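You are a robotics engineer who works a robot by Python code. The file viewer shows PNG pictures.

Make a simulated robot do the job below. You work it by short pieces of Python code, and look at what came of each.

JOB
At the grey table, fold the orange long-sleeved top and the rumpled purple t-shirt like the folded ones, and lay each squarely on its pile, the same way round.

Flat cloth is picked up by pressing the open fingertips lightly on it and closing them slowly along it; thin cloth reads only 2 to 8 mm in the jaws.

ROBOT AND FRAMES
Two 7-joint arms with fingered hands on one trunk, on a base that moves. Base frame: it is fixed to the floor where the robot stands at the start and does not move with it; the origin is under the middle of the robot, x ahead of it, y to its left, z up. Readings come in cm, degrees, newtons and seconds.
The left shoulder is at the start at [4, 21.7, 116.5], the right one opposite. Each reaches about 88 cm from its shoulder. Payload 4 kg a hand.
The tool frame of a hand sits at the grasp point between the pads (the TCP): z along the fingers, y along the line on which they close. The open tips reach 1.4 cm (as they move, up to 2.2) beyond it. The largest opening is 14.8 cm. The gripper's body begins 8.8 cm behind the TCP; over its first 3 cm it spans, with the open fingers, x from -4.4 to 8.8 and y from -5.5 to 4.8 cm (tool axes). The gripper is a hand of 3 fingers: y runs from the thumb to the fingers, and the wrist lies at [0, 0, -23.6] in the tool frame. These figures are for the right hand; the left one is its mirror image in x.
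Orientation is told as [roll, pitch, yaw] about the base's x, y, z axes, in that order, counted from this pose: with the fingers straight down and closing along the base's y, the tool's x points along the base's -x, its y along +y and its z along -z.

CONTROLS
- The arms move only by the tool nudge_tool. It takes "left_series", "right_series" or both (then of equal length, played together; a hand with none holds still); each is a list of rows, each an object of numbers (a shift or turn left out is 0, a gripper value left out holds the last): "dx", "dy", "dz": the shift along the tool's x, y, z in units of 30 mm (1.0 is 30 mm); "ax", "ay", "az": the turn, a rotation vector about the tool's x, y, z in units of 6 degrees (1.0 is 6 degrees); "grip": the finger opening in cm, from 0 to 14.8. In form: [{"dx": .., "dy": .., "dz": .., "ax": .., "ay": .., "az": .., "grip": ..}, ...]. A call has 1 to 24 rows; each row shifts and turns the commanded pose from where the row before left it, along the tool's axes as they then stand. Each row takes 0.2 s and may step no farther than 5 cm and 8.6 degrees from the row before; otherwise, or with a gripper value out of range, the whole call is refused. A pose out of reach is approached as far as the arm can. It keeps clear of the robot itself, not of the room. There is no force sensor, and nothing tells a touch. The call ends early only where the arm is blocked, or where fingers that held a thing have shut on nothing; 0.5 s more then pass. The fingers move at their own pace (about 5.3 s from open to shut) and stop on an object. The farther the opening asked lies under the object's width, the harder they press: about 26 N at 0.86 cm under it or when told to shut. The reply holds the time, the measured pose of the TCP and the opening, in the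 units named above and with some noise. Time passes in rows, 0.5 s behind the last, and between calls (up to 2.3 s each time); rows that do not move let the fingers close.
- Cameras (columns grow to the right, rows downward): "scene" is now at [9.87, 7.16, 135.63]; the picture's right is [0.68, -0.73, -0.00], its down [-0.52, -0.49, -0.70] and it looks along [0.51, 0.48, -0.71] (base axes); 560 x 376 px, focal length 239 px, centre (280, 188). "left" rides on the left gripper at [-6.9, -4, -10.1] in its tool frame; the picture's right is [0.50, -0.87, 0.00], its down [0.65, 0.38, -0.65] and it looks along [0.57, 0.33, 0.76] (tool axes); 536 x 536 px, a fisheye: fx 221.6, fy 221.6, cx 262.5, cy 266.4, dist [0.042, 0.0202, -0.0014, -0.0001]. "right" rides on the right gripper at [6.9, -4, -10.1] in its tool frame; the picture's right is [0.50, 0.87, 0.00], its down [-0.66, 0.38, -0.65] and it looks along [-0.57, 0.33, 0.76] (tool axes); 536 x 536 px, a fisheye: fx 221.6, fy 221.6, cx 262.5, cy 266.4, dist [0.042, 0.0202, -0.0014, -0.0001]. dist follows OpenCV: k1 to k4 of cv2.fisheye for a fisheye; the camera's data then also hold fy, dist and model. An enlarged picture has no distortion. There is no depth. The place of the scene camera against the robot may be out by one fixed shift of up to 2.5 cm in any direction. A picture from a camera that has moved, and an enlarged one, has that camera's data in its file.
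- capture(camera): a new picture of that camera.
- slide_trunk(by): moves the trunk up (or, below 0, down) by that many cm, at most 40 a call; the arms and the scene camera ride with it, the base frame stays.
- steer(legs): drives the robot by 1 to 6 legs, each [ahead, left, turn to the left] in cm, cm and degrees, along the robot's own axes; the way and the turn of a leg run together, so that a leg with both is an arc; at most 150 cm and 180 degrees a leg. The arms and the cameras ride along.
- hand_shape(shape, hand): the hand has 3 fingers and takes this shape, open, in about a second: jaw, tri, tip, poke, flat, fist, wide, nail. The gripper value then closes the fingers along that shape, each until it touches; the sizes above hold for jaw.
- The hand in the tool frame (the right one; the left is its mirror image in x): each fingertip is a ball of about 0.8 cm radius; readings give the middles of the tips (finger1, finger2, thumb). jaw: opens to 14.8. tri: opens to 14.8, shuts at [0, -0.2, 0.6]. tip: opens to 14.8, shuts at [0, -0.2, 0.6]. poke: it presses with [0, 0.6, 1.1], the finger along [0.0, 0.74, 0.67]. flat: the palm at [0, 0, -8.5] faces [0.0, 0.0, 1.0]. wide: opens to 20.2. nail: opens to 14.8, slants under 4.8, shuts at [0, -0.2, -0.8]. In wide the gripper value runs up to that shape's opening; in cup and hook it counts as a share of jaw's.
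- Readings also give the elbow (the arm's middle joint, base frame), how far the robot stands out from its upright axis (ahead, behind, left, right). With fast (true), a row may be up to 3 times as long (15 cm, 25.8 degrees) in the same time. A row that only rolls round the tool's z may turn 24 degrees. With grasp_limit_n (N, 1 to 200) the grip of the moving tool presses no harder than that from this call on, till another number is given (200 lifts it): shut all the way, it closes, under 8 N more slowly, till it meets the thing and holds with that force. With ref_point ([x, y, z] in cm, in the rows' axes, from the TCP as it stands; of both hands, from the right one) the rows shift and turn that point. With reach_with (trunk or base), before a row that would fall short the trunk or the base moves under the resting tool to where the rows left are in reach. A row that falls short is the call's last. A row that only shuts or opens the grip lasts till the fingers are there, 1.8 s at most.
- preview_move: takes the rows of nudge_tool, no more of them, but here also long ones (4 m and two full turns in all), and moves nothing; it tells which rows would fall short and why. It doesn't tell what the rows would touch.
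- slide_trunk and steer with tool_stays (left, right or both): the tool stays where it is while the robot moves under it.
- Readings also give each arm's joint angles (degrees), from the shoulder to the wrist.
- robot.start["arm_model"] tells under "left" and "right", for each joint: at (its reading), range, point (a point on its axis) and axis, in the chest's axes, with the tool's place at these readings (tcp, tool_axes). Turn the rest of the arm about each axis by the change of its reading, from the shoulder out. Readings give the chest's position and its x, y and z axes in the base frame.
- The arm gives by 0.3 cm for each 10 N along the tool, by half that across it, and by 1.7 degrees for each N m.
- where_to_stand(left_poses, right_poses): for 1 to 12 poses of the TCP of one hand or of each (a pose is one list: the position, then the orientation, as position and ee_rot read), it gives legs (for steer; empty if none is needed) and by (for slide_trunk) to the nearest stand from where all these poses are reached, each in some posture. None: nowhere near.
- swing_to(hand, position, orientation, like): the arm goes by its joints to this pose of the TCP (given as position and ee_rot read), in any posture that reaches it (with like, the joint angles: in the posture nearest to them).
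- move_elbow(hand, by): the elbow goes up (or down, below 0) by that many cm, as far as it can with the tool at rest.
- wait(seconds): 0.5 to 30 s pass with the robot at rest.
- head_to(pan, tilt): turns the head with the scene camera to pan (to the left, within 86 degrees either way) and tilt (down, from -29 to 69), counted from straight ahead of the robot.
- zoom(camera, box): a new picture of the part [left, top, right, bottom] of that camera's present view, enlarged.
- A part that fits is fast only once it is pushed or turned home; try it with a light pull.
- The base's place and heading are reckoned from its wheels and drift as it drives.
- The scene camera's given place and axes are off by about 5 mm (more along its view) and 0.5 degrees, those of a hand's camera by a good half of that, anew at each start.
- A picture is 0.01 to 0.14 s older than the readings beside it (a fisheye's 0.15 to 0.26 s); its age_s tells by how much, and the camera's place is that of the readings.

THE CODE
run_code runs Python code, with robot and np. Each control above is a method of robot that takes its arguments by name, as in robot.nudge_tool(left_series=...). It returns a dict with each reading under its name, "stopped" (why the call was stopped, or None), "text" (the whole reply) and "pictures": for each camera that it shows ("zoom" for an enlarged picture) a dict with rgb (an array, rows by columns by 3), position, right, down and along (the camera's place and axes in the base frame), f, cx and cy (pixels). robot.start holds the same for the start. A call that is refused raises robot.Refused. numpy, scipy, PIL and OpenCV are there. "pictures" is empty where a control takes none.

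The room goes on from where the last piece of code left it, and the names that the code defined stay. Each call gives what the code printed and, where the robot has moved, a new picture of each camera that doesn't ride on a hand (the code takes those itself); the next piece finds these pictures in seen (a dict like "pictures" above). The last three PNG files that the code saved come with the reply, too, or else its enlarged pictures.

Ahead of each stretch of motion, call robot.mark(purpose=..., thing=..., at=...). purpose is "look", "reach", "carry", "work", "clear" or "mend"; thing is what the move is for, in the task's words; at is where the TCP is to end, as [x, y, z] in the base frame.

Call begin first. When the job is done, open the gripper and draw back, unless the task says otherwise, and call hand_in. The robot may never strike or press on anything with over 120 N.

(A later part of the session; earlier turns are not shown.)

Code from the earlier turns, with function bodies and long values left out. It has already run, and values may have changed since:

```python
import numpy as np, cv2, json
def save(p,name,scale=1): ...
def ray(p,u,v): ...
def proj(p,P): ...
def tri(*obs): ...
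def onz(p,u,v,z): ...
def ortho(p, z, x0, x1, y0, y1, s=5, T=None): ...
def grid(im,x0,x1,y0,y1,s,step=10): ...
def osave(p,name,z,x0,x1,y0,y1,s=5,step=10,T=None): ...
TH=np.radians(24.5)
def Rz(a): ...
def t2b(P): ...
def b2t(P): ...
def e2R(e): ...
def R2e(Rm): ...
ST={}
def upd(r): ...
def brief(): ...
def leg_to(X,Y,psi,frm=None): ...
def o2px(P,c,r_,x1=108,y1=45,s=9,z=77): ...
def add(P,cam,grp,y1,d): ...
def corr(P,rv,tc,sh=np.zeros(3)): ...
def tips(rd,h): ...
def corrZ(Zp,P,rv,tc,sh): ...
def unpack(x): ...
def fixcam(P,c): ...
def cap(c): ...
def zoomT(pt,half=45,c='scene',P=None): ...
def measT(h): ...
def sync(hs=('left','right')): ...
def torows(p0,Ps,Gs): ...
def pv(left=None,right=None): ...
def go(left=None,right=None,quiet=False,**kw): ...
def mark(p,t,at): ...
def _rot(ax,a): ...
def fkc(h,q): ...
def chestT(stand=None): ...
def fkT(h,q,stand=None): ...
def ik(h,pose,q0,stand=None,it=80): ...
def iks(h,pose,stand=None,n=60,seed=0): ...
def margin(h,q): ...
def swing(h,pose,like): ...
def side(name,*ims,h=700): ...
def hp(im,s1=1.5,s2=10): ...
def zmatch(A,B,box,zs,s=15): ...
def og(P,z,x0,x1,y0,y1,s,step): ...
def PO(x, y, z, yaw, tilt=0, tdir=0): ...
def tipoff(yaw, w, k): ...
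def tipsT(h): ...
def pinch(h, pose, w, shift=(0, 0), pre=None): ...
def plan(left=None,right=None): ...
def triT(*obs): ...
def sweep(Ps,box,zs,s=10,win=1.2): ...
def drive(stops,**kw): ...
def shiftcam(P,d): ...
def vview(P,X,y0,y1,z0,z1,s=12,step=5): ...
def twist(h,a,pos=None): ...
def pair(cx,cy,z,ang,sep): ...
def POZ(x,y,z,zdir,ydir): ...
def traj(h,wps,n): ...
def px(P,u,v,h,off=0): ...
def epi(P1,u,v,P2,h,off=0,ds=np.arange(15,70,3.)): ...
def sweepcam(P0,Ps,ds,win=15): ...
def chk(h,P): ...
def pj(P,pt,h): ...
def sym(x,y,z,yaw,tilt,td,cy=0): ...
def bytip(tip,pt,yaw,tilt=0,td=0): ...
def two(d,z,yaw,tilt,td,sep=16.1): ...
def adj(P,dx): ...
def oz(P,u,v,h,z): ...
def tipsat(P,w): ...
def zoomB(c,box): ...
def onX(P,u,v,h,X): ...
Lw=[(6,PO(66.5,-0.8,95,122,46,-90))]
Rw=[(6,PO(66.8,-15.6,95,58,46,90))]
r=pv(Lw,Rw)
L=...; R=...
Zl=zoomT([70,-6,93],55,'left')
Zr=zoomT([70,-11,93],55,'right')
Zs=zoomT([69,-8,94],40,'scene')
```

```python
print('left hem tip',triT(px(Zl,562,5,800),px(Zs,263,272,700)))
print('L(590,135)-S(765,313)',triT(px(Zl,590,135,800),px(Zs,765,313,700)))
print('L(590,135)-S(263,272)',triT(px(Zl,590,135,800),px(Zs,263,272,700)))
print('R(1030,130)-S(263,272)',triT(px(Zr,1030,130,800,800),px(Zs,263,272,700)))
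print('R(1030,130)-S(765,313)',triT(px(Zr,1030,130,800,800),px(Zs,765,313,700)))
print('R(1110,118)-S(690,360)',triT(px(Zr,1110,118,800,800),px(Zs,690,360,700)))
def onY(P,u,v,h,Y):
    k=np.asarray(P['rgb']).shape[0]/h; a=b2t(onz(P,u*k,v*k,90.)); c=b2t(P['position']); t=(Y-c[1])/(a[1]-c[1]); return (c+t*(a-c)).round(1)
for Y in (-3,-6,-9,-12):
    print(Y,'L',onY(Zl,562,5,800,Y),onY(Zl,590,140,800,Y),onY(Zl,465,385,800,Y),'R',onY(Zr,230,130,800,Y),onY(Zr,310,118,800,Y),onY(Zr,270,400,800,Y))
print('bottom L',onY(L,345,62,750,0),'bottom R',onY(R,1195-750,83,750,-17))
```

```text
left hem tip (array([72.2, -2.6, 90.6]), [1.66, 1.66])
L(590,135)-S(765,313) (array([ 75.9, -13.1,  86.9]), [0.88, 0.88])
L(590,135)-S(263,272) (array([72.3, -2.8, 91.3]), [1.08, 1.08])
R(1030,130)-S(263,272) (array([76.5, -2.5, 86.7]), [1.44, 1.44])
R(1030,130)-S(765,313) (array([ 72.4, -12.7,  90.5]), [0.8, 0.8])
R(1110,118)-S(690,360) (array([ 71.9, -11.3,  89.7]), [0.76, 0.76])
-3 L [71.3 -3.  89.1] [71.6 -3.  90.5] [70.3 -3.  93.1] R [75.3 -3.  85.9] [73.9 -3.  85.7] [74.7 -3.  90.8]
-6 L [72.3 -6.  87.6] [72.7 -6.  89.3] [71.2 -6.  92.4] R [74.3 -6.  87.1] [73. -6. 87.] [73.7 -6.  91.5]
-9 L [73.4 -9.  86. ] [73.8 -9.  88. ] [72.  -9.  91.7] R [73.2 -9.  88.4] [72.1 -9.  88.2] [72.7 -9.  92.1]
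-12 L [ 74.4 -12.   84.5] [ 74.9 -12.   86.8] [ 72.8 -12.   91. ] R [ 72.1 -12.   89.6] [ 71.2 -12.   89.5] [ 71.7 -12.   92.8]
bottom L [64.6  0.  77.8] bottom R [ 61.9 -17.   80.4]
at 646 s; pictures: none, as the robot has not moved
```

```python
ang=np.radians(-18.5); ax=np.array([np.cos(ang),np.sin(ang)]); nrm=np.array([-np.sin(ang),np.cos(ang)])
C0=np.array([90.7,37.5])
def baseT():
    x,y,hd=ST['robot x, y, heading']; return np.array([*b2t([x,y,0])[:2],hd-np.degrees(TH)])
def rel(P,B):
    B0=baseT(); a=B0[2]-B[2]; Rm=Rz(np.radians(a))
    p=Rm@(np.array(P[:3])-[B[0],B[1],0])+[B0[0],B0[1],0]; e=R2e(Rm@e2R(P[3:])); e[2]+=360*np.round((P[5]+a-e[2])/360)
    return [*p,*e]
WW=[(10,(-11.5,101,122,47,-75)),(13,(-10.3,98.5,124,48,-72)),(18,(-4.8,95.3,136,49,-62)),(22,(-0.2,92.4,149,50,-54)),(26,(3.2,89,163,51,-46)),(31,(5.3,85,178,52,-40)),(36,(5.4,86.3,178,52,-40,16)),(41,(4.5,89,178,48,-42,24))]
def tw(p): return two(*p) if len(p)==6 else two(*p,sep=14.7)
for B in [(18.3,40,0),(17.5,42,-8),(17,44,-13),(16.5,47,-18)]:
    Lw=[(n,rel(tw(p)[0],B)) for n,p in WW]; Rw=[(n,rel(tw(p)[1],B)) for n,p in WW]
    print(B); r=pv(Lw,Rw)
print({k:v for k,v in ST.items() if 'out' in k or 'ahead' in k or 'axis' in k})
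```

```text
(18.3, 40, 0)
left max step 2.2 max turn 3.6
right max step 1.6 max turn 3.6
left hand would fall short: row 13, 14, 16, 17, 18, 22, 23, 24 (row 13: the arm is stretched; short by 0.7 cm and 1.0 degrees; no clear posture reaches the last pose from here; it does with the base 10.0 cm ahead and 0.0 to the left; it does with the tool turned by [15.0, -14.0, 22.0] degrees about the base axes; with reach_with the robot looks for a place from which the rows are in reach)
left fingertips at the last pose, as now bent (base frame): [[88.6, 38.2, 88.7], [90.3, 38.6, 89.7], [89.6, 39.5, 88.6]]
right fingertips at the last pose, as now bent (base frame): [[90.6, 16.9, 88.6], [92.7, 16.9, 89.6], [92.1, 15.8, 88.5]]
(17.5, 42, -8)
left max step 2.4 max turn 3.6
right max step 2.1 max turn 3.6
left hand would fall short: row 18, 23, 24 (row 18: the arm is stretched; short by 1.2 cm and 3.0 degrees; no clear posture reaches the last pose from here; it does with the base 10.0 cm ahead and 0.0 to the left; it does with the tool turned by [16.0, -12.0, 22.0] degrees about the base axes; with reach_with the robot looks for a place from which the rows are in reach)
left fingertips at the last pose, as now bent (base frame): [[84.2, 46.3, 88.7], [85.9, 46.9, 89.7], [85.0, 47.7, 88.6]]
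right fingertips at the last pose, as now bent (base frame): [[89.2, 25.4, 88.6], [91.4, 25.7, 89.6], [90.9, 24.6, 88.5]]
(17, 44, -13)
left max step 2.6 max turn 3.6
right max step 2.5 max turn 3.6
every row is in reach
left fingertips at the last pose, as now bent (base frame): [[81.5, 50.5, 88.7], [83.1, 51.3, 89.7], [82.2, 52.0, 88.6]]
right fingertips at the last pose, as now bent (base frame): [[88.3, 30.2, 88.6], [90.4, 30.6, 89.6], [90.0, 29.4, 88.5]]
(16.5, 47, -18)
left max step 2.9 max turn 3.6
right max step 2.8 max turn 3.6
every row is in reach
left fingertips at the last pose, as now bent (base frame): [[79.2, 53.9, 88.7], [80.7, 54.8, 89.7], [79.8, 55.4, 88.6]]
right fingertips at the last pose, as now bent (base frame): [[87.8, 34.2, 88.6], [89.8, 34.8, 89.6], [89.5, 33.6, 88.5]]
{'stands out': [55.0, 28.0, 53.0, 53.0], "left joints allow a turn about the tool's z of": [230.0, -110.0], "right joints allow a turn about the tool's z of": [150.0, -230.0]}
at 646 s; pictures: scene
```

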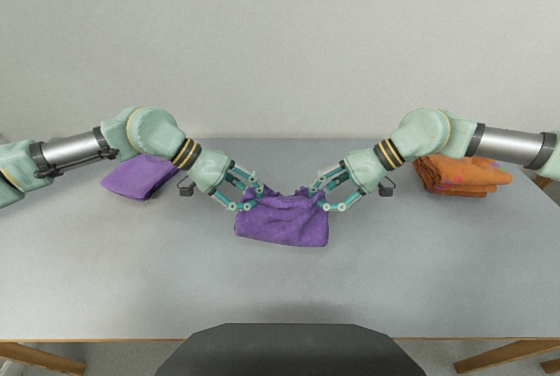

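```python
S=cap('scene'); R=cap('right')
Zs=zoomB('scene',[0,60,200,260]); Zr=zoomB('right',[20,120,260,400])
side('a.png',Zs,h=800); side('b.png',Zr,R,h=800)
side('c.png',np.asarray(og(S,78.2,30,130,20,130,8,10)),np.asarray(og(S,0,0,160,20,220,5,20)),h=800)
```

```text
at 646 s; pictures: a.png, b.png, c.png
```

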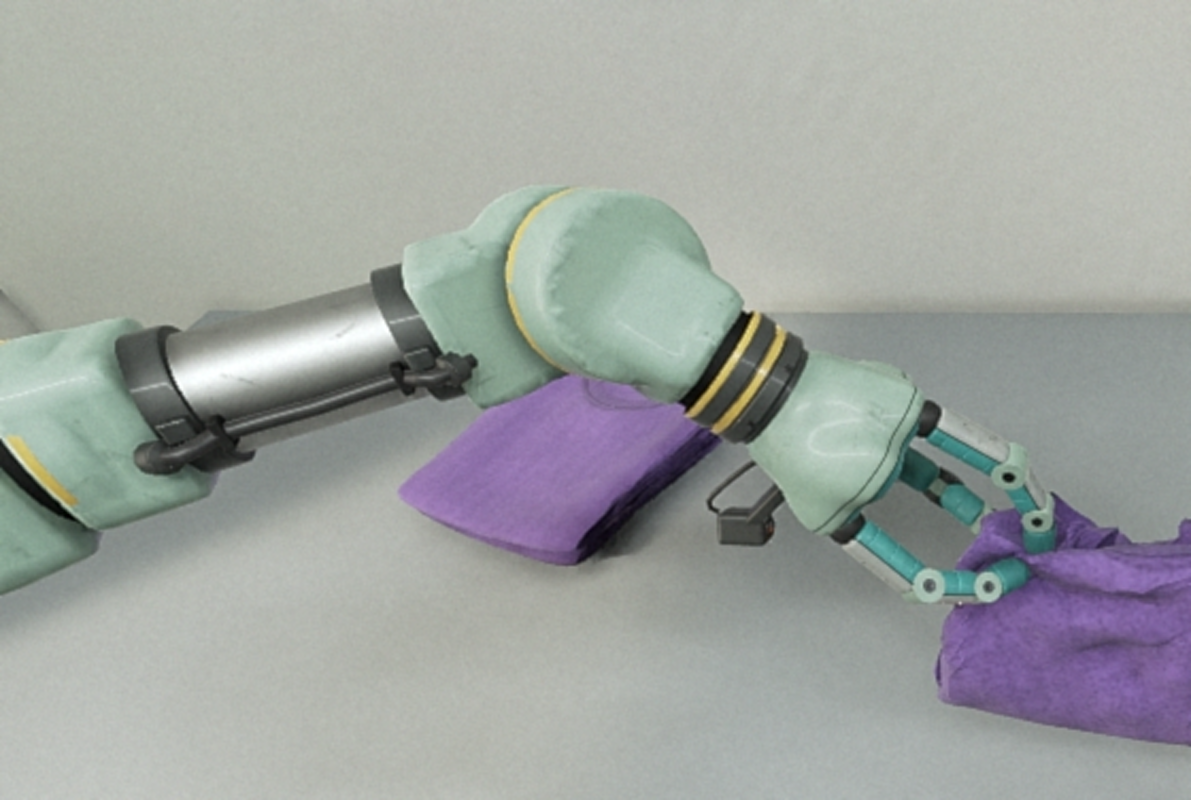

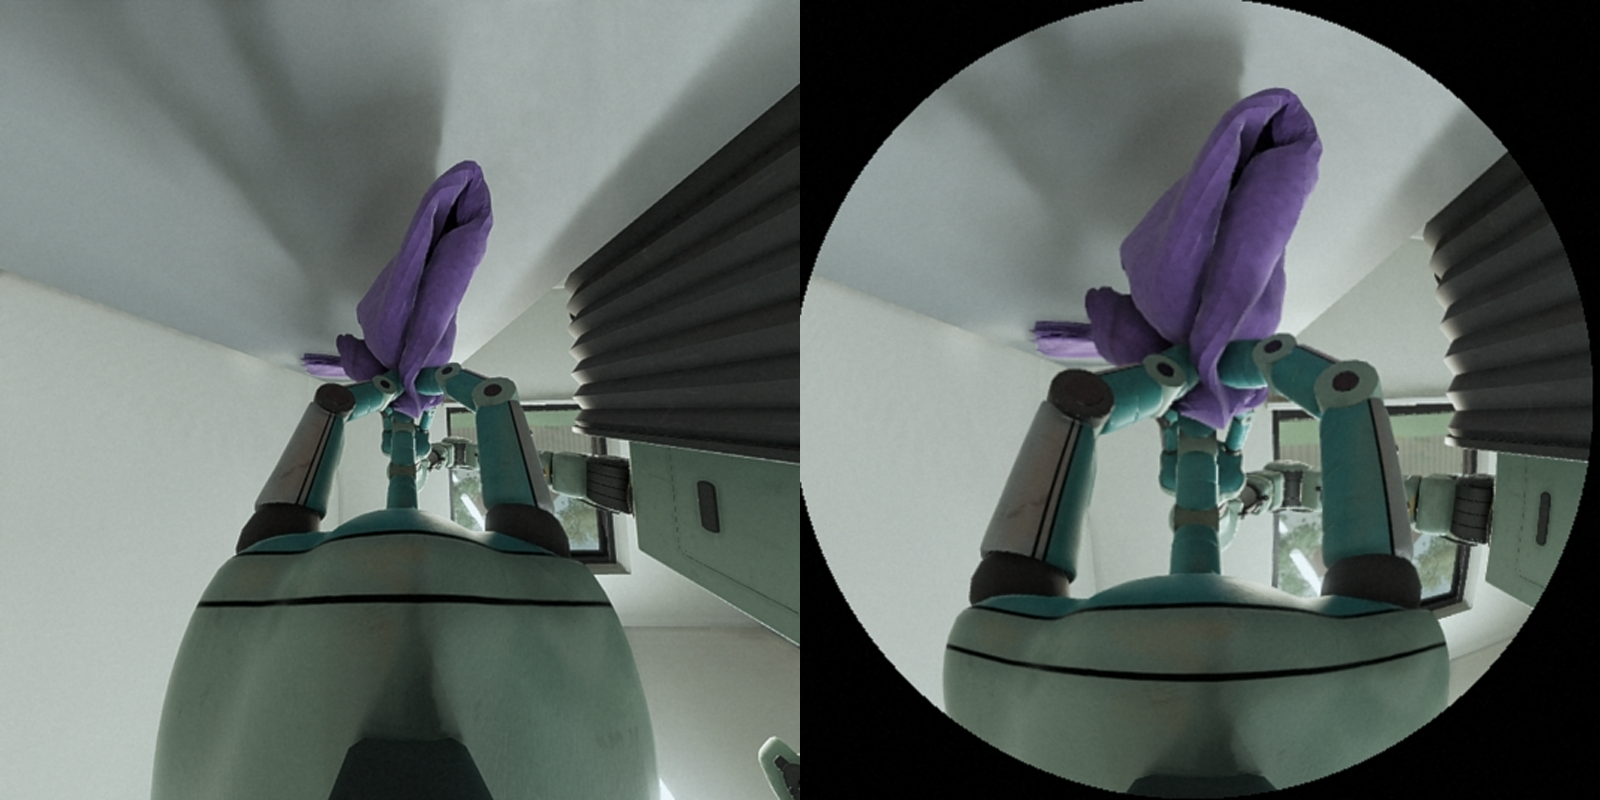

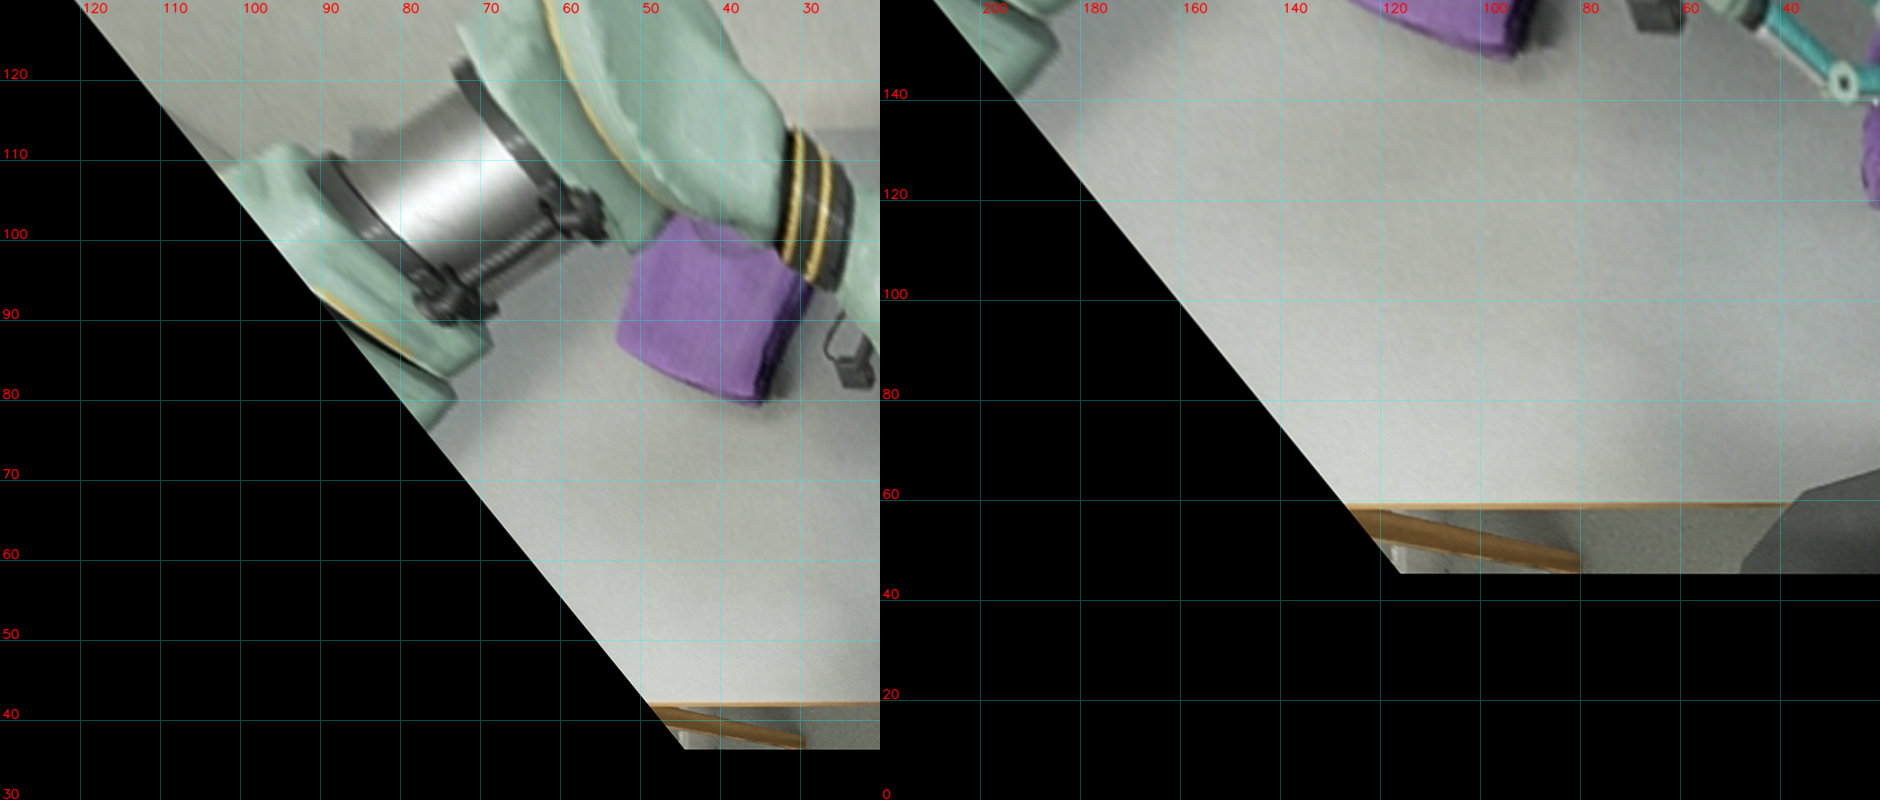

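```python
for B in [(16,42,-15),(15,43,-16),(14,44,-16)]:
    Lw=[(n,rel(tw(p)[0],B)) for n,p in WW]; Rw=[(n,rel(tw(p)[1],B)) for n,p in WW]
    print(B); r=pv(Lw,Rw)
```

```text
(16, 42, -15)
left max step 3.1 max turn 3.6
right max step 3.0 max turn 3.6
every row is in reach
left fingertips at the last pose, as now bent (base frame): [[79.2, 54.8, 88.8], [80.8, 55.7, 89.7], [79.8, 56.4, 88.7]]
right fingertips at the last pose, as now bent (base frame): [[86.7, 34.8, 88.6], [88.8, 35.3, 89.6], [88.4, 34.1, 88.5]]
(15, 43, -16)
left max step 3.2 max turn 3.6
right max step 3.1 max turn 3.6
left hand would fall short: row 22, 23, 24 (row 22: the arm is stretched; short by 1.1 cm and 1.0 degrees; no clear posture reaches the last pose from here; it does with the base 10.0 cm ahead and 0.0 to the left; it does with the tool turned by [18.0, -9.0, 22.0] degrees about the base axes; with reach_with the robot looks for a place from which the rows are in reach)
left fingertips at the last pose, as now bent (base frame): [[79.7, 55.8, 88.8], [81.2, 56.7, 89.7], [80.3, 57.3, 88.6]]
right fingertips at the last pose, as now bent (base frame): [[87.5, 35.8, 88.6], [89.5, 36.4, 89.6], [89.2, 35.2, 88.5]]
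(14, 44, -16)
left max step 3.2 max turn 3.6
right max step 3.1 max turn 3.6
left hand would fall short: row 16, 17, 18, 19, 20, 21, 22, 23, 24 (row 16: the arm is stretched; short by 1.2 cm and 3.0 degrees; no clear posture reaches the last pose from here; it does with the base 10.0 cm ahead and 0.0 to the left; it does with the tool turned by [18.0, -9.0, 22.0] degrees about the base axes; with reach_with the robot looks for a place from which the rows are in reach)
right hand would fall short: row 17, 18, 19, 20, 21 (row 17: the arm is stretched; short by 0.9 cm and 3.0 degrees; another posture of the arm reaches the last pose; with reach_with the robot looks for a place from which the rows are in reach)
left fingertips at the last pose, as now bent (base frame): [[81.1, 55.7, 88.8], [82.6, 56.6, 89.7], [81.7, 57.2, 88.7]]
right fingertips at the last pose, as now bent (base frame): [[88.9, 35.7, 88.6], [91.0, 36.3, 89.6], [90.6, 35.1, 88.5]]
at 646 s; pictures: scene
```

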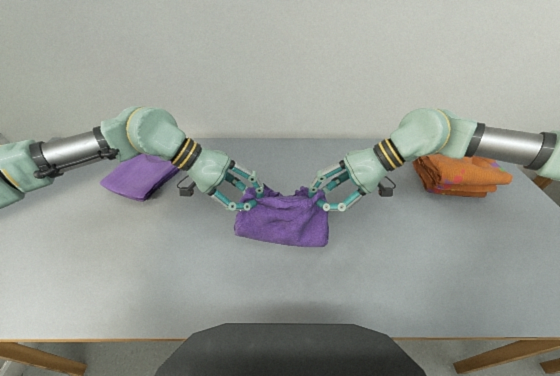

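```python
mark('carry','folded purple t-shirt, to its pile',[97.5,42.5,85])
Lw=[(5,PO(65,-0.8,99.5,118,47,-88))]
Rw=[(5,PO(65.2,-15.6,99.5,62,47,88))]
r=pv(Lw,Rw)
if 'every row' in r['text']:
    go(Lw,Rw,quiet=True)
    drive([(16.7,42,-15)])
    S=cap('scene'); L=cap('left'); R=cap('right')
    Zl=zoomT([90.7,37.5,81],70,'left'); Zr=zoomT([90.7,37.5,81],70,'right'); Zs=zoomT([88,37.5,81],70,'scene')
    side('a.png',Zl,Zr,h=800); side('b.png',L,R,h=750); side('c.png',Zs,h=700)
```

```text
left max step 1.4 max turn 1.5
right max step 1.4 max turn 1.5
every row is in reach
left fingertips at the last pose, as now bent (base frame): [[58.4, 25.4, 99.0], [59.9, 24.6, 100.1], [60.0, 25.9, 99.1]]
right fingertips at the last pose, as now bent (base frame): [[64.6, 12.0, 98.9], [65.1, 14.0, 100.0], [66.1, 13.1, 99.1]]
left T [65.29 36.65 99.57] [ 25.2  41.  113.1] w 0.36 q [89.4, 48.5, -84.1, 109.3, -81.7, 63.5, 64.7] elb [ 59.  79. 113.]
right T [61.93 22.38 99.51] [ 25.1 -40.8  38.1] w 0.62 q [99.5, 48.3, -98.5, 108.3, -70.7, 55.3, 60.4] elb [ 35. -11. 117.]
t 651.5 base T [17.5 41.7] -14.3 chest z 113.24 stopped None
at 652 s; pictures: scene, a.png, b.png, c.png
```

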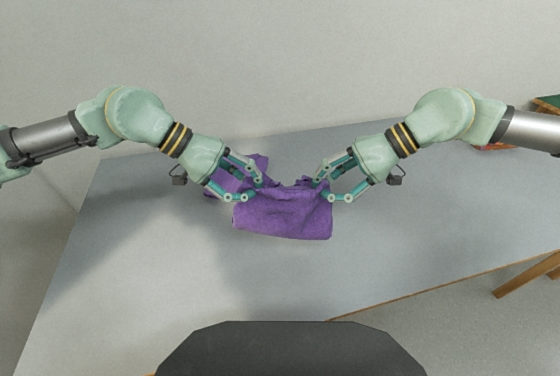

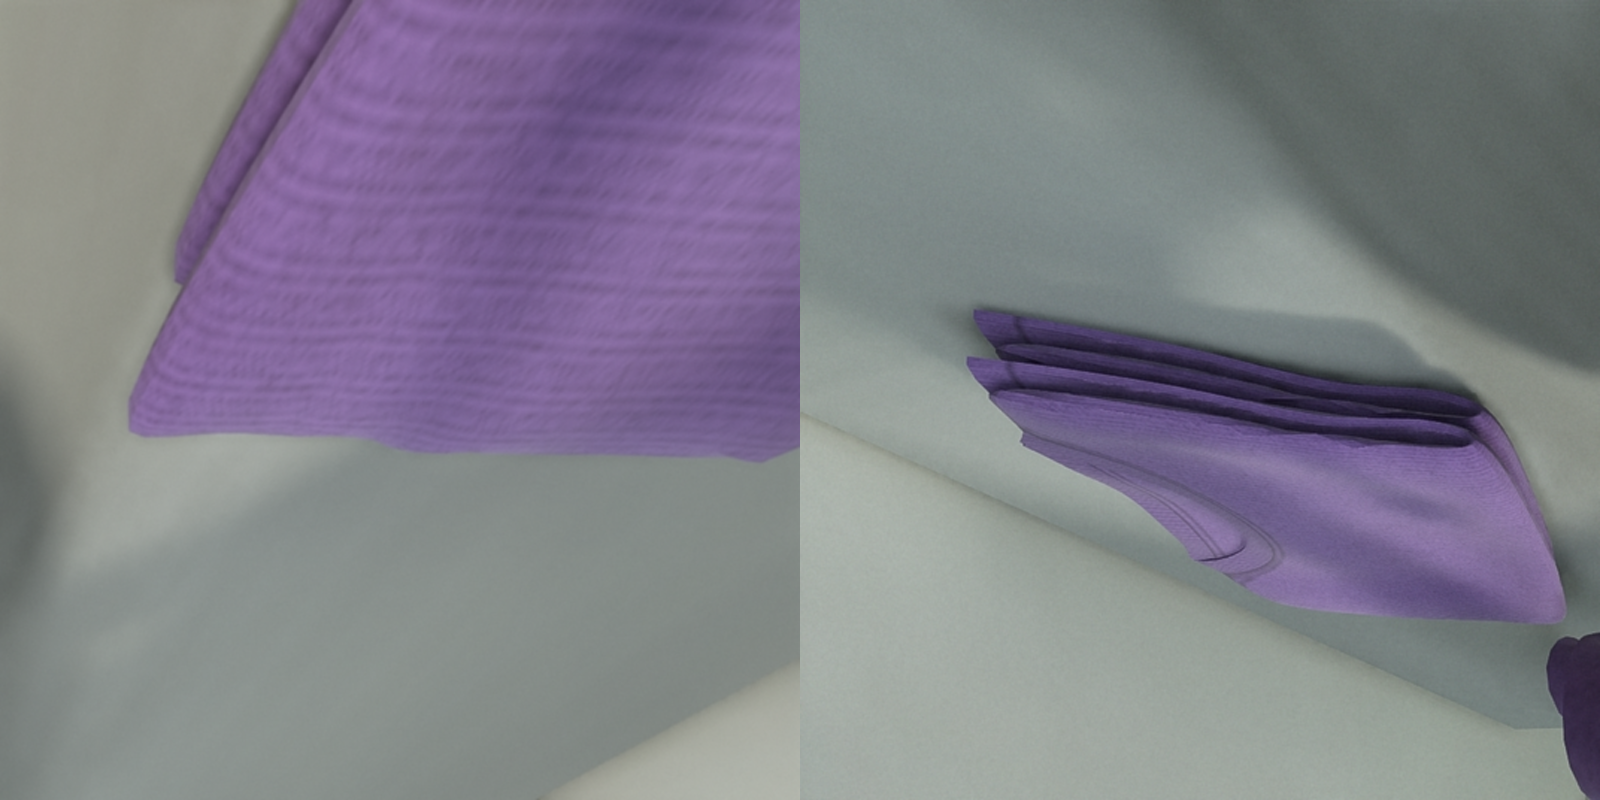

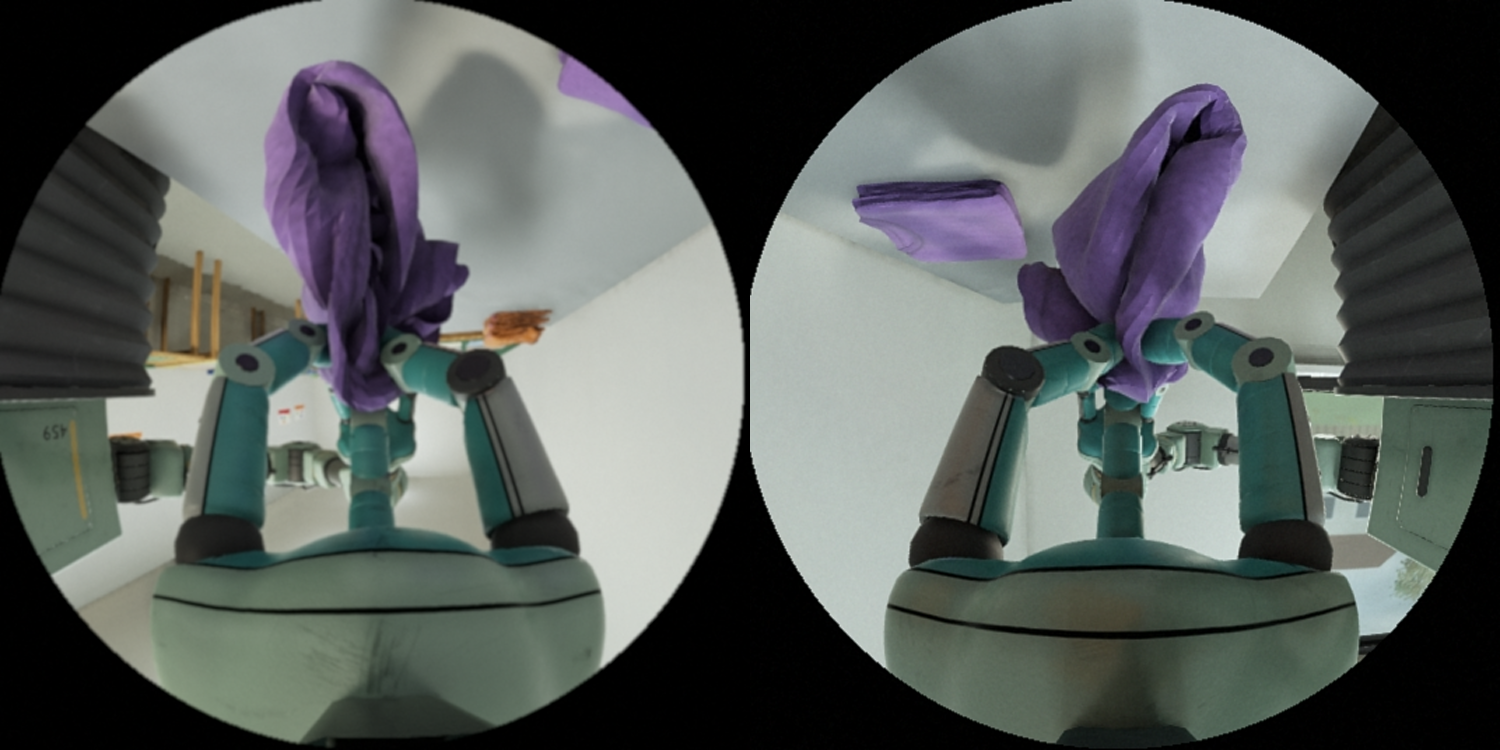

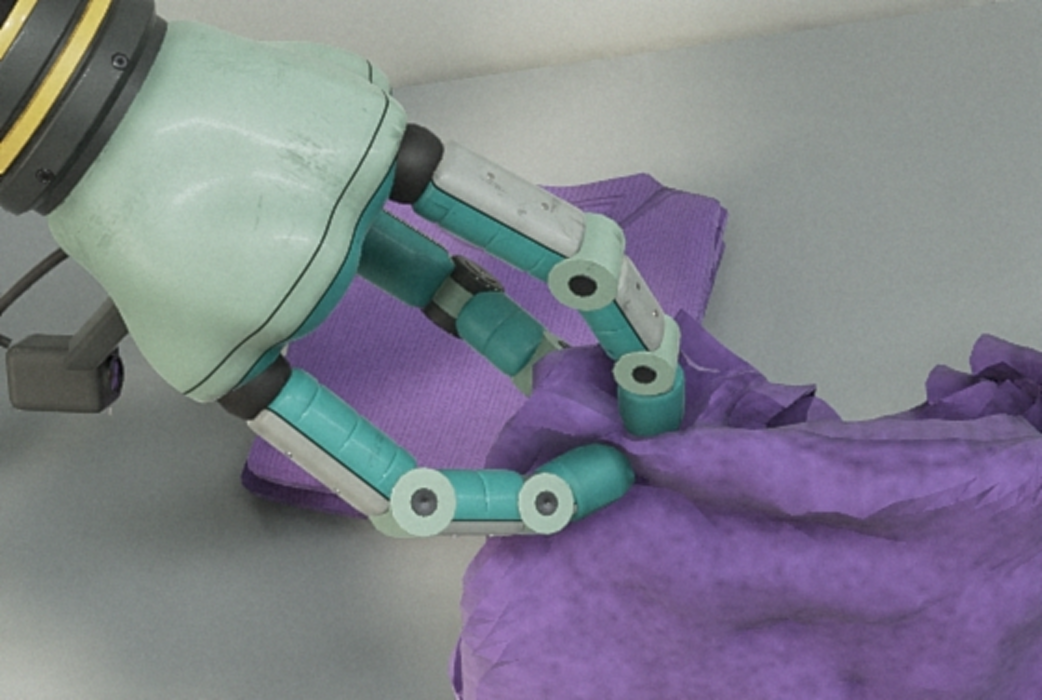

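```python
print('near right top',triT(px(Zl,135,420,800),px(Zr,1472,441,800,800)))
print('near right low',triT(px(Zl,178,270,800),px(Zr,1480,409,800,800)))
print('near left top',triT(px(Zs,247,467,700),px(Zr,1563,618,800,800)))
print('far right shoulder',triT(px(Zs,717,200,700),px(Zr,990,397,800,800)))
print('right collar',triT(px(Zs,648,173,700),px(Zr,1022,444,800,800)))
print('far right hem upper',triT(px(Zs,727,210,700),px(Zr,968,358,800,800)))
Zr2=zoomT([90.7,37.5,81],55,'right')
side('a.png',np.asarray(og(Zr2,81.8,72,110,20,56,22,2)),np.asarray(og(Zs,81.8,72,110,20,56,22,2)),h=836)
```

```text
near right top (array([78.4, 33.1, 81.8]), [0.24, 0.24])
near right low (array([78.9, 34. , 79.6]), [0.26, 0.26])
near left top (array([83.5, 49.2, 81.7]), [0.12, 0.12])
far right shoulder (array([95.6, 27.1, 81.9]), [0.06, 0.06])
right collar (array([98.9, 29.8, 81.5]), [0.05, 0.05])
far right hem upper (array([96. , 26.6, 80.8]), [0.04, 0.04])
at 652 s; pictures: a.png
```

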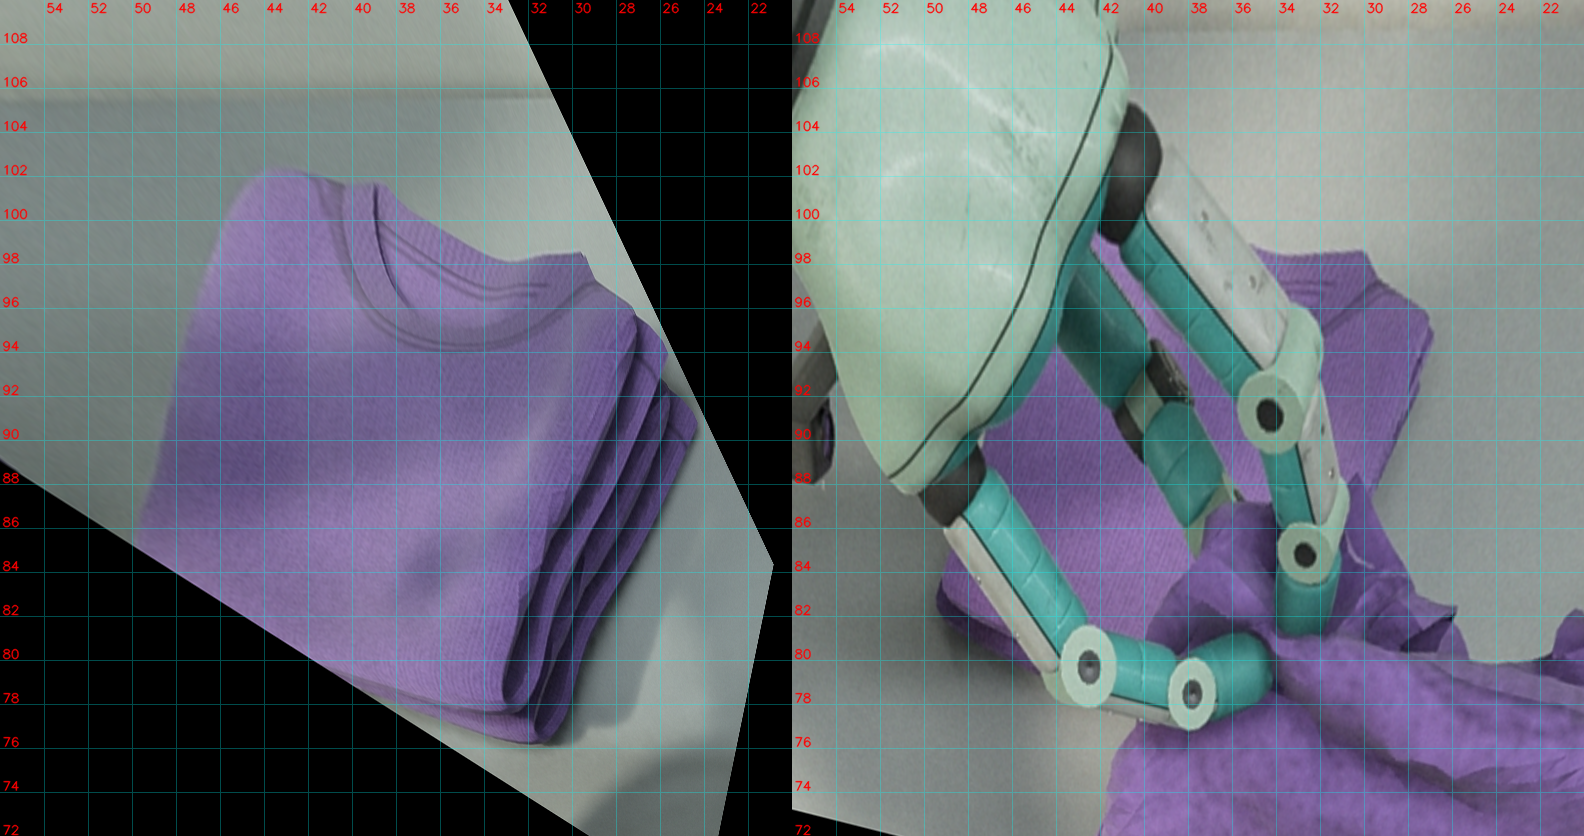

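```python
C0=np.array([90.55,37.75])
W1=[(10,(-10.5,101.5,122,47,-75))]
W2=[(14,(-9,98.8,124,48,-72)),(18,(-4.5,96.3,136,49,-62)),(22,(-0.2,93.3,149,50,-54)),(26,(3.2,89.7,163,51,-46)),(31,(5.3,85.6,178,52,-40)),(36,(5.4,86.9,178,52,-40,16)),(41,(4.5,89.5,178,48,-42,24))]
Lw=[(n,tw(p)[0]) for n,p in W1]; Rw=[(n,tw(p)[1]) for n,p in W1]
r=pv(Lw+[(n,tw(p)[0]) for n,p in W2],Rw+[(n,tw(p)[1]) for n,p in W2])
if 'every row' in r['text']:
    go(Lw,Rw)
    S=cap('scene'); L=cap('left'); R=cap('right')
    Zl=zoomT([83,47,85],75,'left'); Zr=zoomT([79,35,85],75,'right'); Zs=zoomT([82,41,88],65,'scene')
    side('a.png',Zl,Zr,h=800); side('b.png',L,R,h=750); side('c.png',Zs,h=700)
```

```text
left max step 3.0 max turn 3.6
right max step 2.9 max turn 3.6
every row is in reach
left fingertips at the last pose, as now bent (base frame): [[69.3, 82.9, 89.2], [71.0, 83.4, 90.1], [70.3, 84.3, 89.0]]
right fingertips at the last pose, as now bent (base frame): [[71.3, 61.5, 89.2], [73.5, 61.5, 90.1], [72.8, 60.4, 89.0]]
left T [ 82.97  47.98 101.51] [ 17.4  44.3 110.5] w 0.36 q [91.9, 46.8, -83.8, 67.2, -76.5, 86.9, 19.3] elb [ 59.  79. 114.]
right T [ 78.27  34.1  101.51] [ 17.5 -44.3  32.3] w 0.62 q [101.1, 20.0, -100.0, 82.7, -79.5, 45.4, 79.7] elb [ 47.   2. 120.]
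t 654.8 base T [17.5 41.7] -14.3 chest z 113.24 stopped None
left err [ 0.04 -0.07  0.01 -0.01 -0.08 -0.15] tips [[-0.98, 1.05, 0.35], [0.98, 0.92, 0.64], [-0.02, -0.3, 0.47]]
right err [ 0.01 -0.01  0.01  0.09  0.08 -0.05] tips [[1.26, 1.0, 0.21], [-1.16, 0.93, 0.69], [0.06, -0.34, 0.46]]
at 655 s; pictures: scene, a.png, b.png, c.png
```

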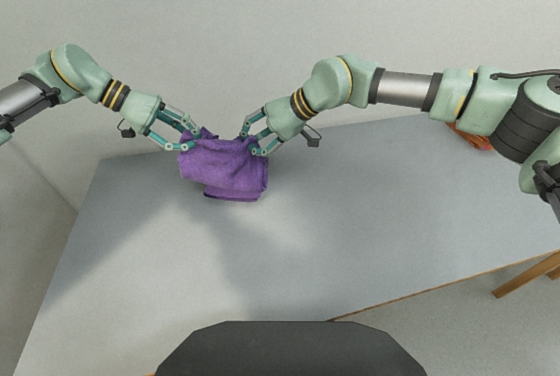

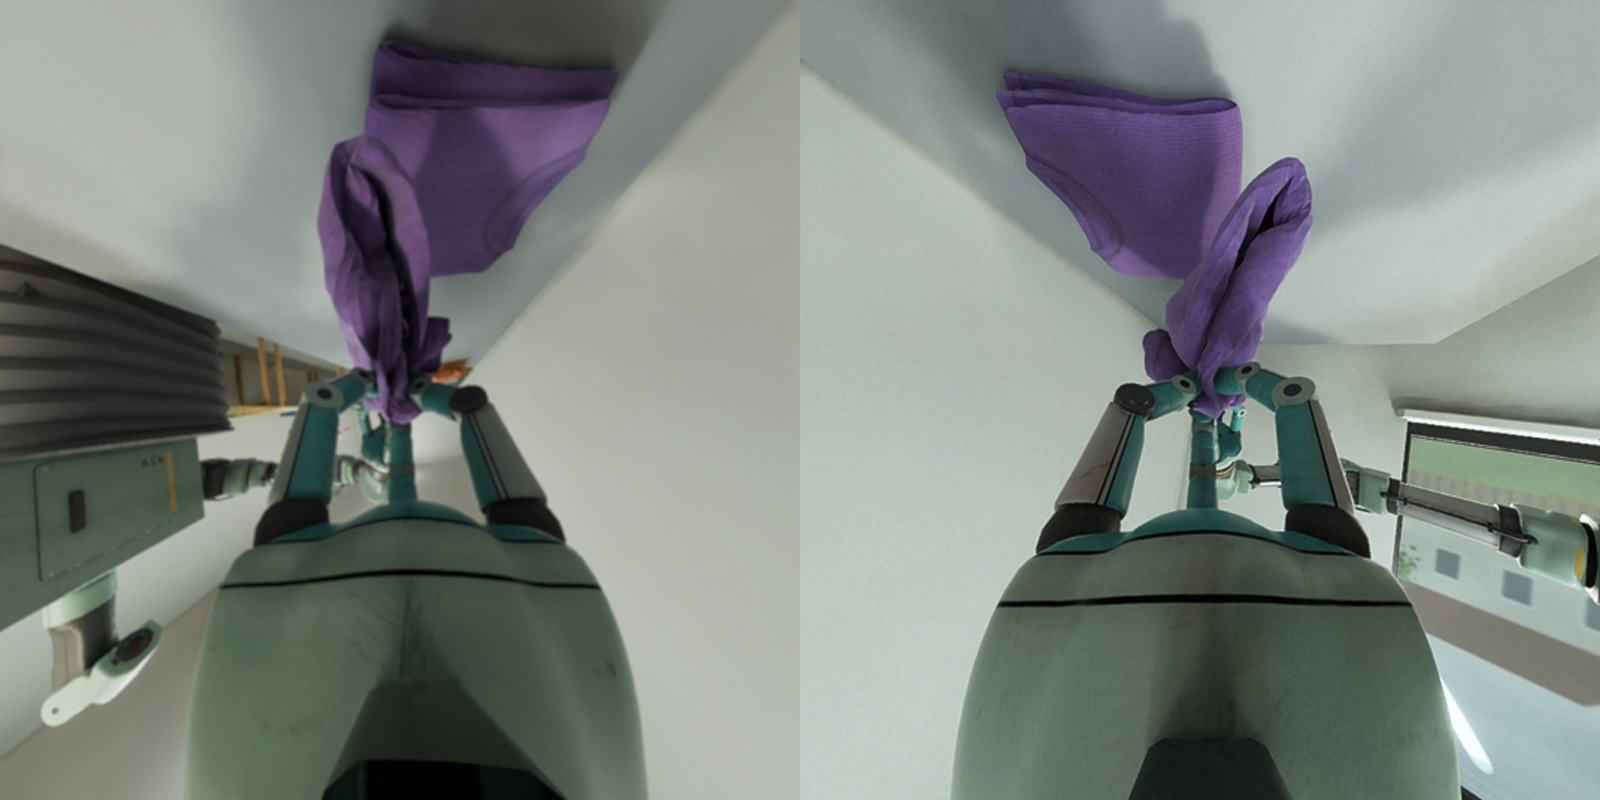

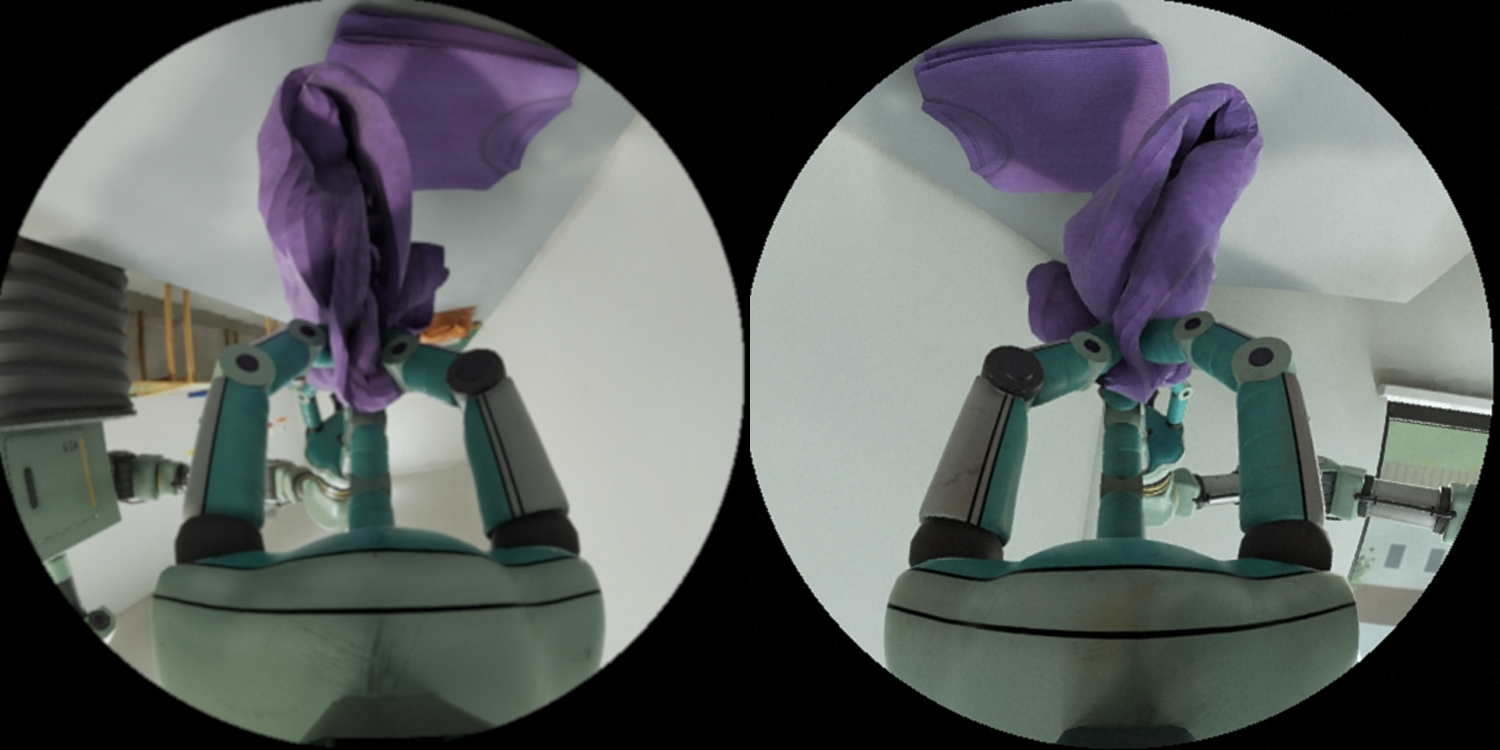

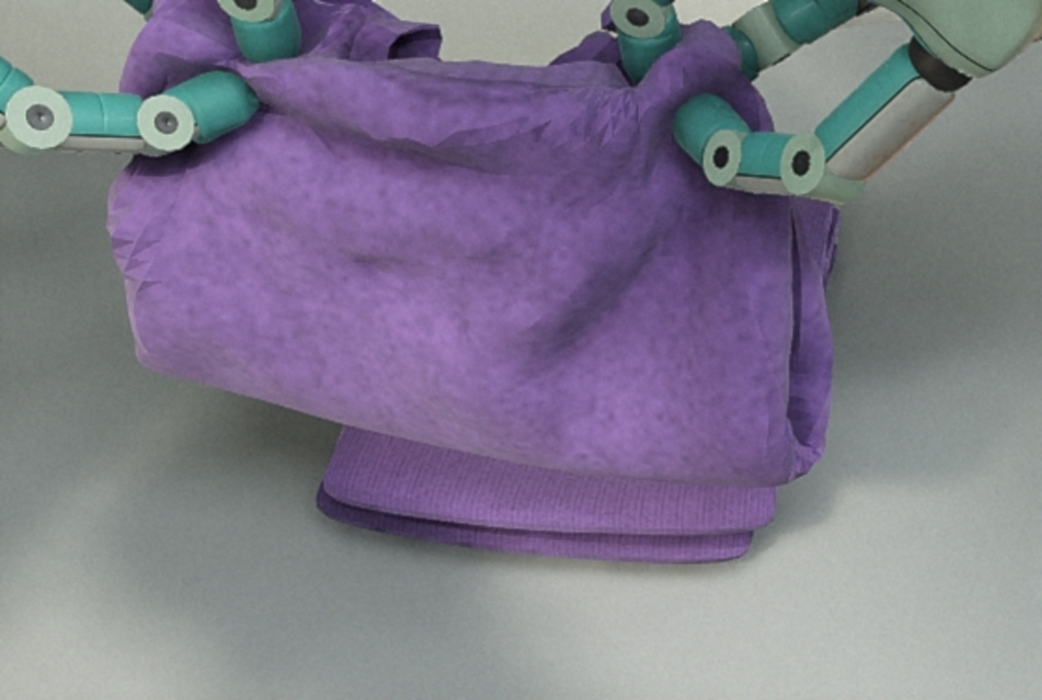

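```python
def dn(p): v=np.array(p[:2])-C0; return np.array([v@ax,v@nrm,p[2]]).round(1)
def T2(n,*o): X,e=triT(*o); print(n,X,'d,n,z',dn(X),e)
T2('bottom left',px(Zl,340,145,800),px(Zs,142,360,700))
T2('bottom right',px(Zr,1292,160,800,800),px(Zs,815,465,700))
T2('bottom right inner',px(Zr,1305,178,800,800),px(Zs,793,470,700))
T2('pile NL top',px(Zl,376,98,800),px(Zs,327,490,700))
T2('pile NL low',px(Zl,382,46,800),px(Zs,318,505,700))
T2('pile NR top',px(Zr,1238,103,800,800),px(Zs,772,520,700))
T2('pile collar L',px(Zl,584,157,800),px(Zr,1092,252,800,800))
T2('pile collar R',px(Zl,513,250,800),px(Zr,1027,166,800,800))
T2('pile shoulder L',px(Zl,609,100,800),px(Zr,1125,275,800,800))
T2('pile shoulder R',px(Zl,485,272,800),px(Zr,1005,110,800,800))
Zl2=zoomT([91,38,82],100,'left'); Zr2=zoomT([91,38,82],100,'right')
side('a.png',np.asarray(og(Zl2,82.2,72,110,20,56,22,2)),np.asarray(og(Zr2,82.2,72,110,20,56,22,2)),h=836)
```

```text
bottom left [82.8 53.1 90. ] d,n,z [-12.2  12.1  90. ] [0.37, 0.37]
bottom right [73.7 32.4 88.6] d,n,z [-14.3 -10.4  88.6] [0.19, 0.19]
bottom right inner [73.  33.1 89.2] d,n,z [-15.2 -10.   89.2] [0.08, 0.08]
pile NL top [84.5 48.9 80.8] d,n,z [-9.3  8.7 80.8] [0.42, 0.42]
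pile NL low [85.5 49.6 79. ] d,n,z [-8.5  9.6 79. ] [0.36, 0.36]
pile NR top [78.1 33.2 81.4] d,n,z [-10.4  -8.3  81.4] [0.07, 0.07]
pile collar L [102.8  39.6  81.6] d,n,z [11.   5.6 81.6] [0.06, 0.06]
pile collar R [99.6 30.  81.6] d,n,z [11.  -4.5 81.6] [0.36, 0.36]
pile shoulder L [100.9  44.3  82.4] d,n,z [ 7.7  9.5 82.4] [0.47, 0.47]
pile shoulder R [96.1 27.2 81.9] d,n,z [ 8.6 -8.2 81.9] [0.37, 0.37]
at 655 s; pictures: a.png
```

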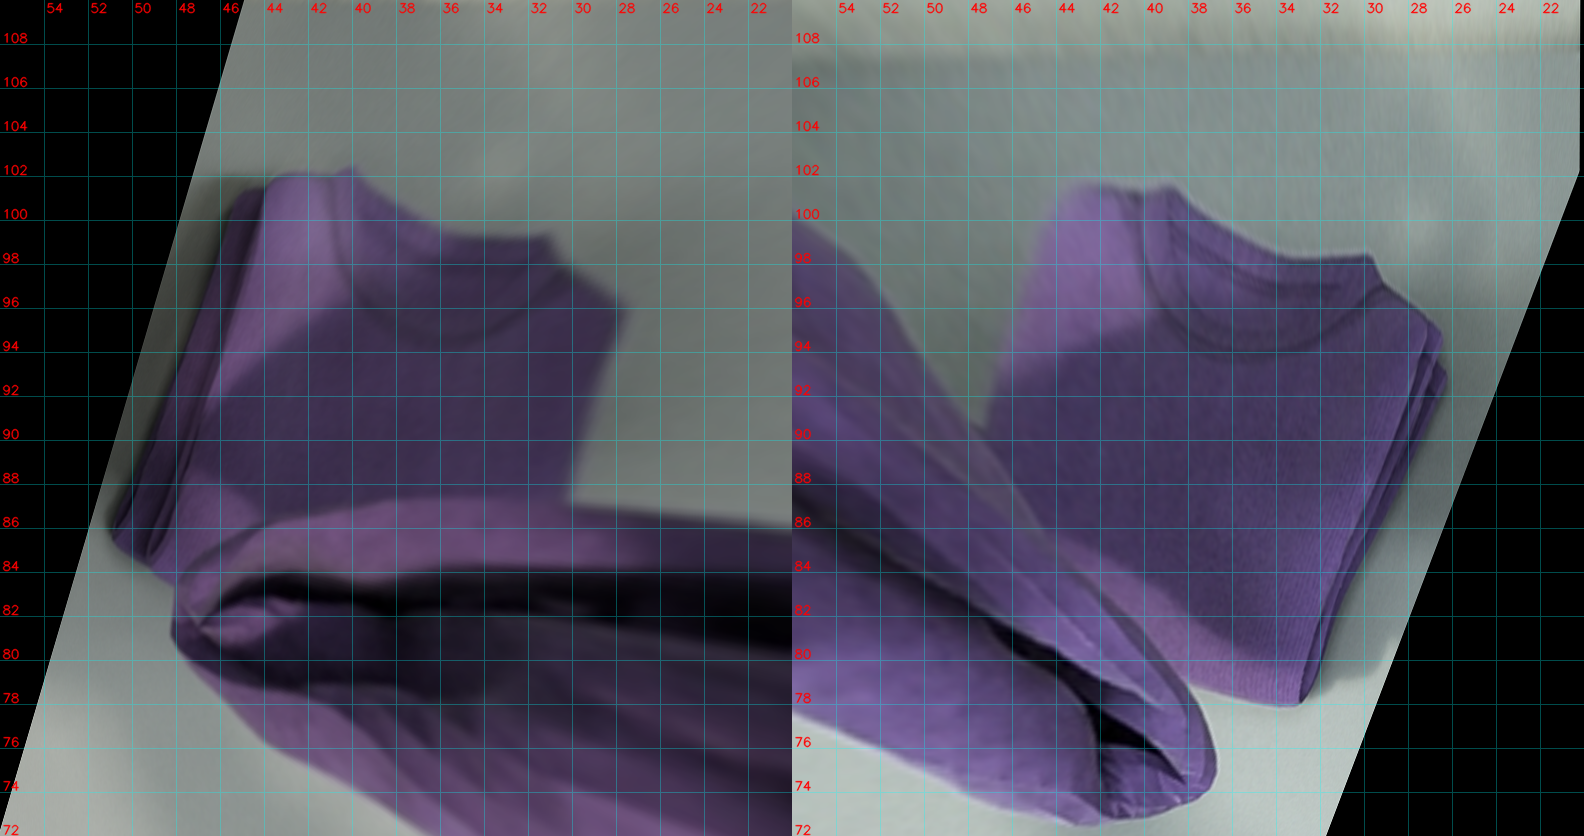

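```python
mark('carry','folded purple t-shirt, onto its pile',tw((4.8,85.7,178,52,-40))[0])
W=[(4,(-7.7,98.6,123,48,-73)),(7,(-7.2,96.2,125,48,-70)),(12,(-3.3,93.8,136,49,-62))]
Lw=[(n,tw(p)[0]) for n,p in W]; Rw=[(n,adj(tw(p)[1],dx)) for (n,p),dx in zip(W,(0.6,0.8,0.5))]
r=pv(Lw,Rw)
if 'every row' in r['text']:
    go(Lw,Rw)
    S=cap('scene'); L=cap('left'); R=cap('right')
    Zl=zoomT([86,47,84],95,'left'); Zr=zoomT([81,33,84],95,'right'); Zs=zoomT([84,40,86],60,'scene')
    side('a.png',Zl,Zr,h=800); side('b.png',L,R,h=750); side('c.png',Zs,h=700)
```

```text
left max step 1.3 max turn 2.8
right max step 1.5 max turn 2.8
every row is in reach
left fingertips at the last pose, as now bent (base frame): [[61.6, 78.1, 93.1], [63.0, 77.4, 94.4], [63.2, 78.7, 93.4]]
right fingertips at the last pose, as now bent (base frame): [[63.3, 64.5, 93.0], [64.8, 65.9, 94.3], [65.2, 64.5, 93.4]]
left T [89.79 45.66 93.78] [ 19.7  45.9 126.1] w 0.36 q [82.6, 40.1, -81.2, 56.3, -75.4, 71.7, 26.8] elb [ 61.  75. 110.]
right T [85.65 31.71 93.8 ] [ 19.2 -45.9  17.4] w 0.62 q [93.5, 14.4, -104.3, 69.7, -85.6, 34.3, 91.7] elb [ 49.   5. 115.]
t 658.0 base T [17.5 41.7] -14.3 chest z 113.24 stopped None
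left err [ 0.04 -0.11 -0.02  0.13  0.03  0.25] tips [[-0.94, 1.05, 0.38], [0.98, 0.92, 0.64], [-0.02, -0.3, 0.47]]
right err [ 0.06 -0.12  0.   -0.37 -0.03  0.25] tips [[1.19, 0.88, 0.18], [-1.16, 0.93, 0.69], [0.06, -0.34, 0.46]]
at 659 s; pictures: scene, a.png, b.png, c.png
```

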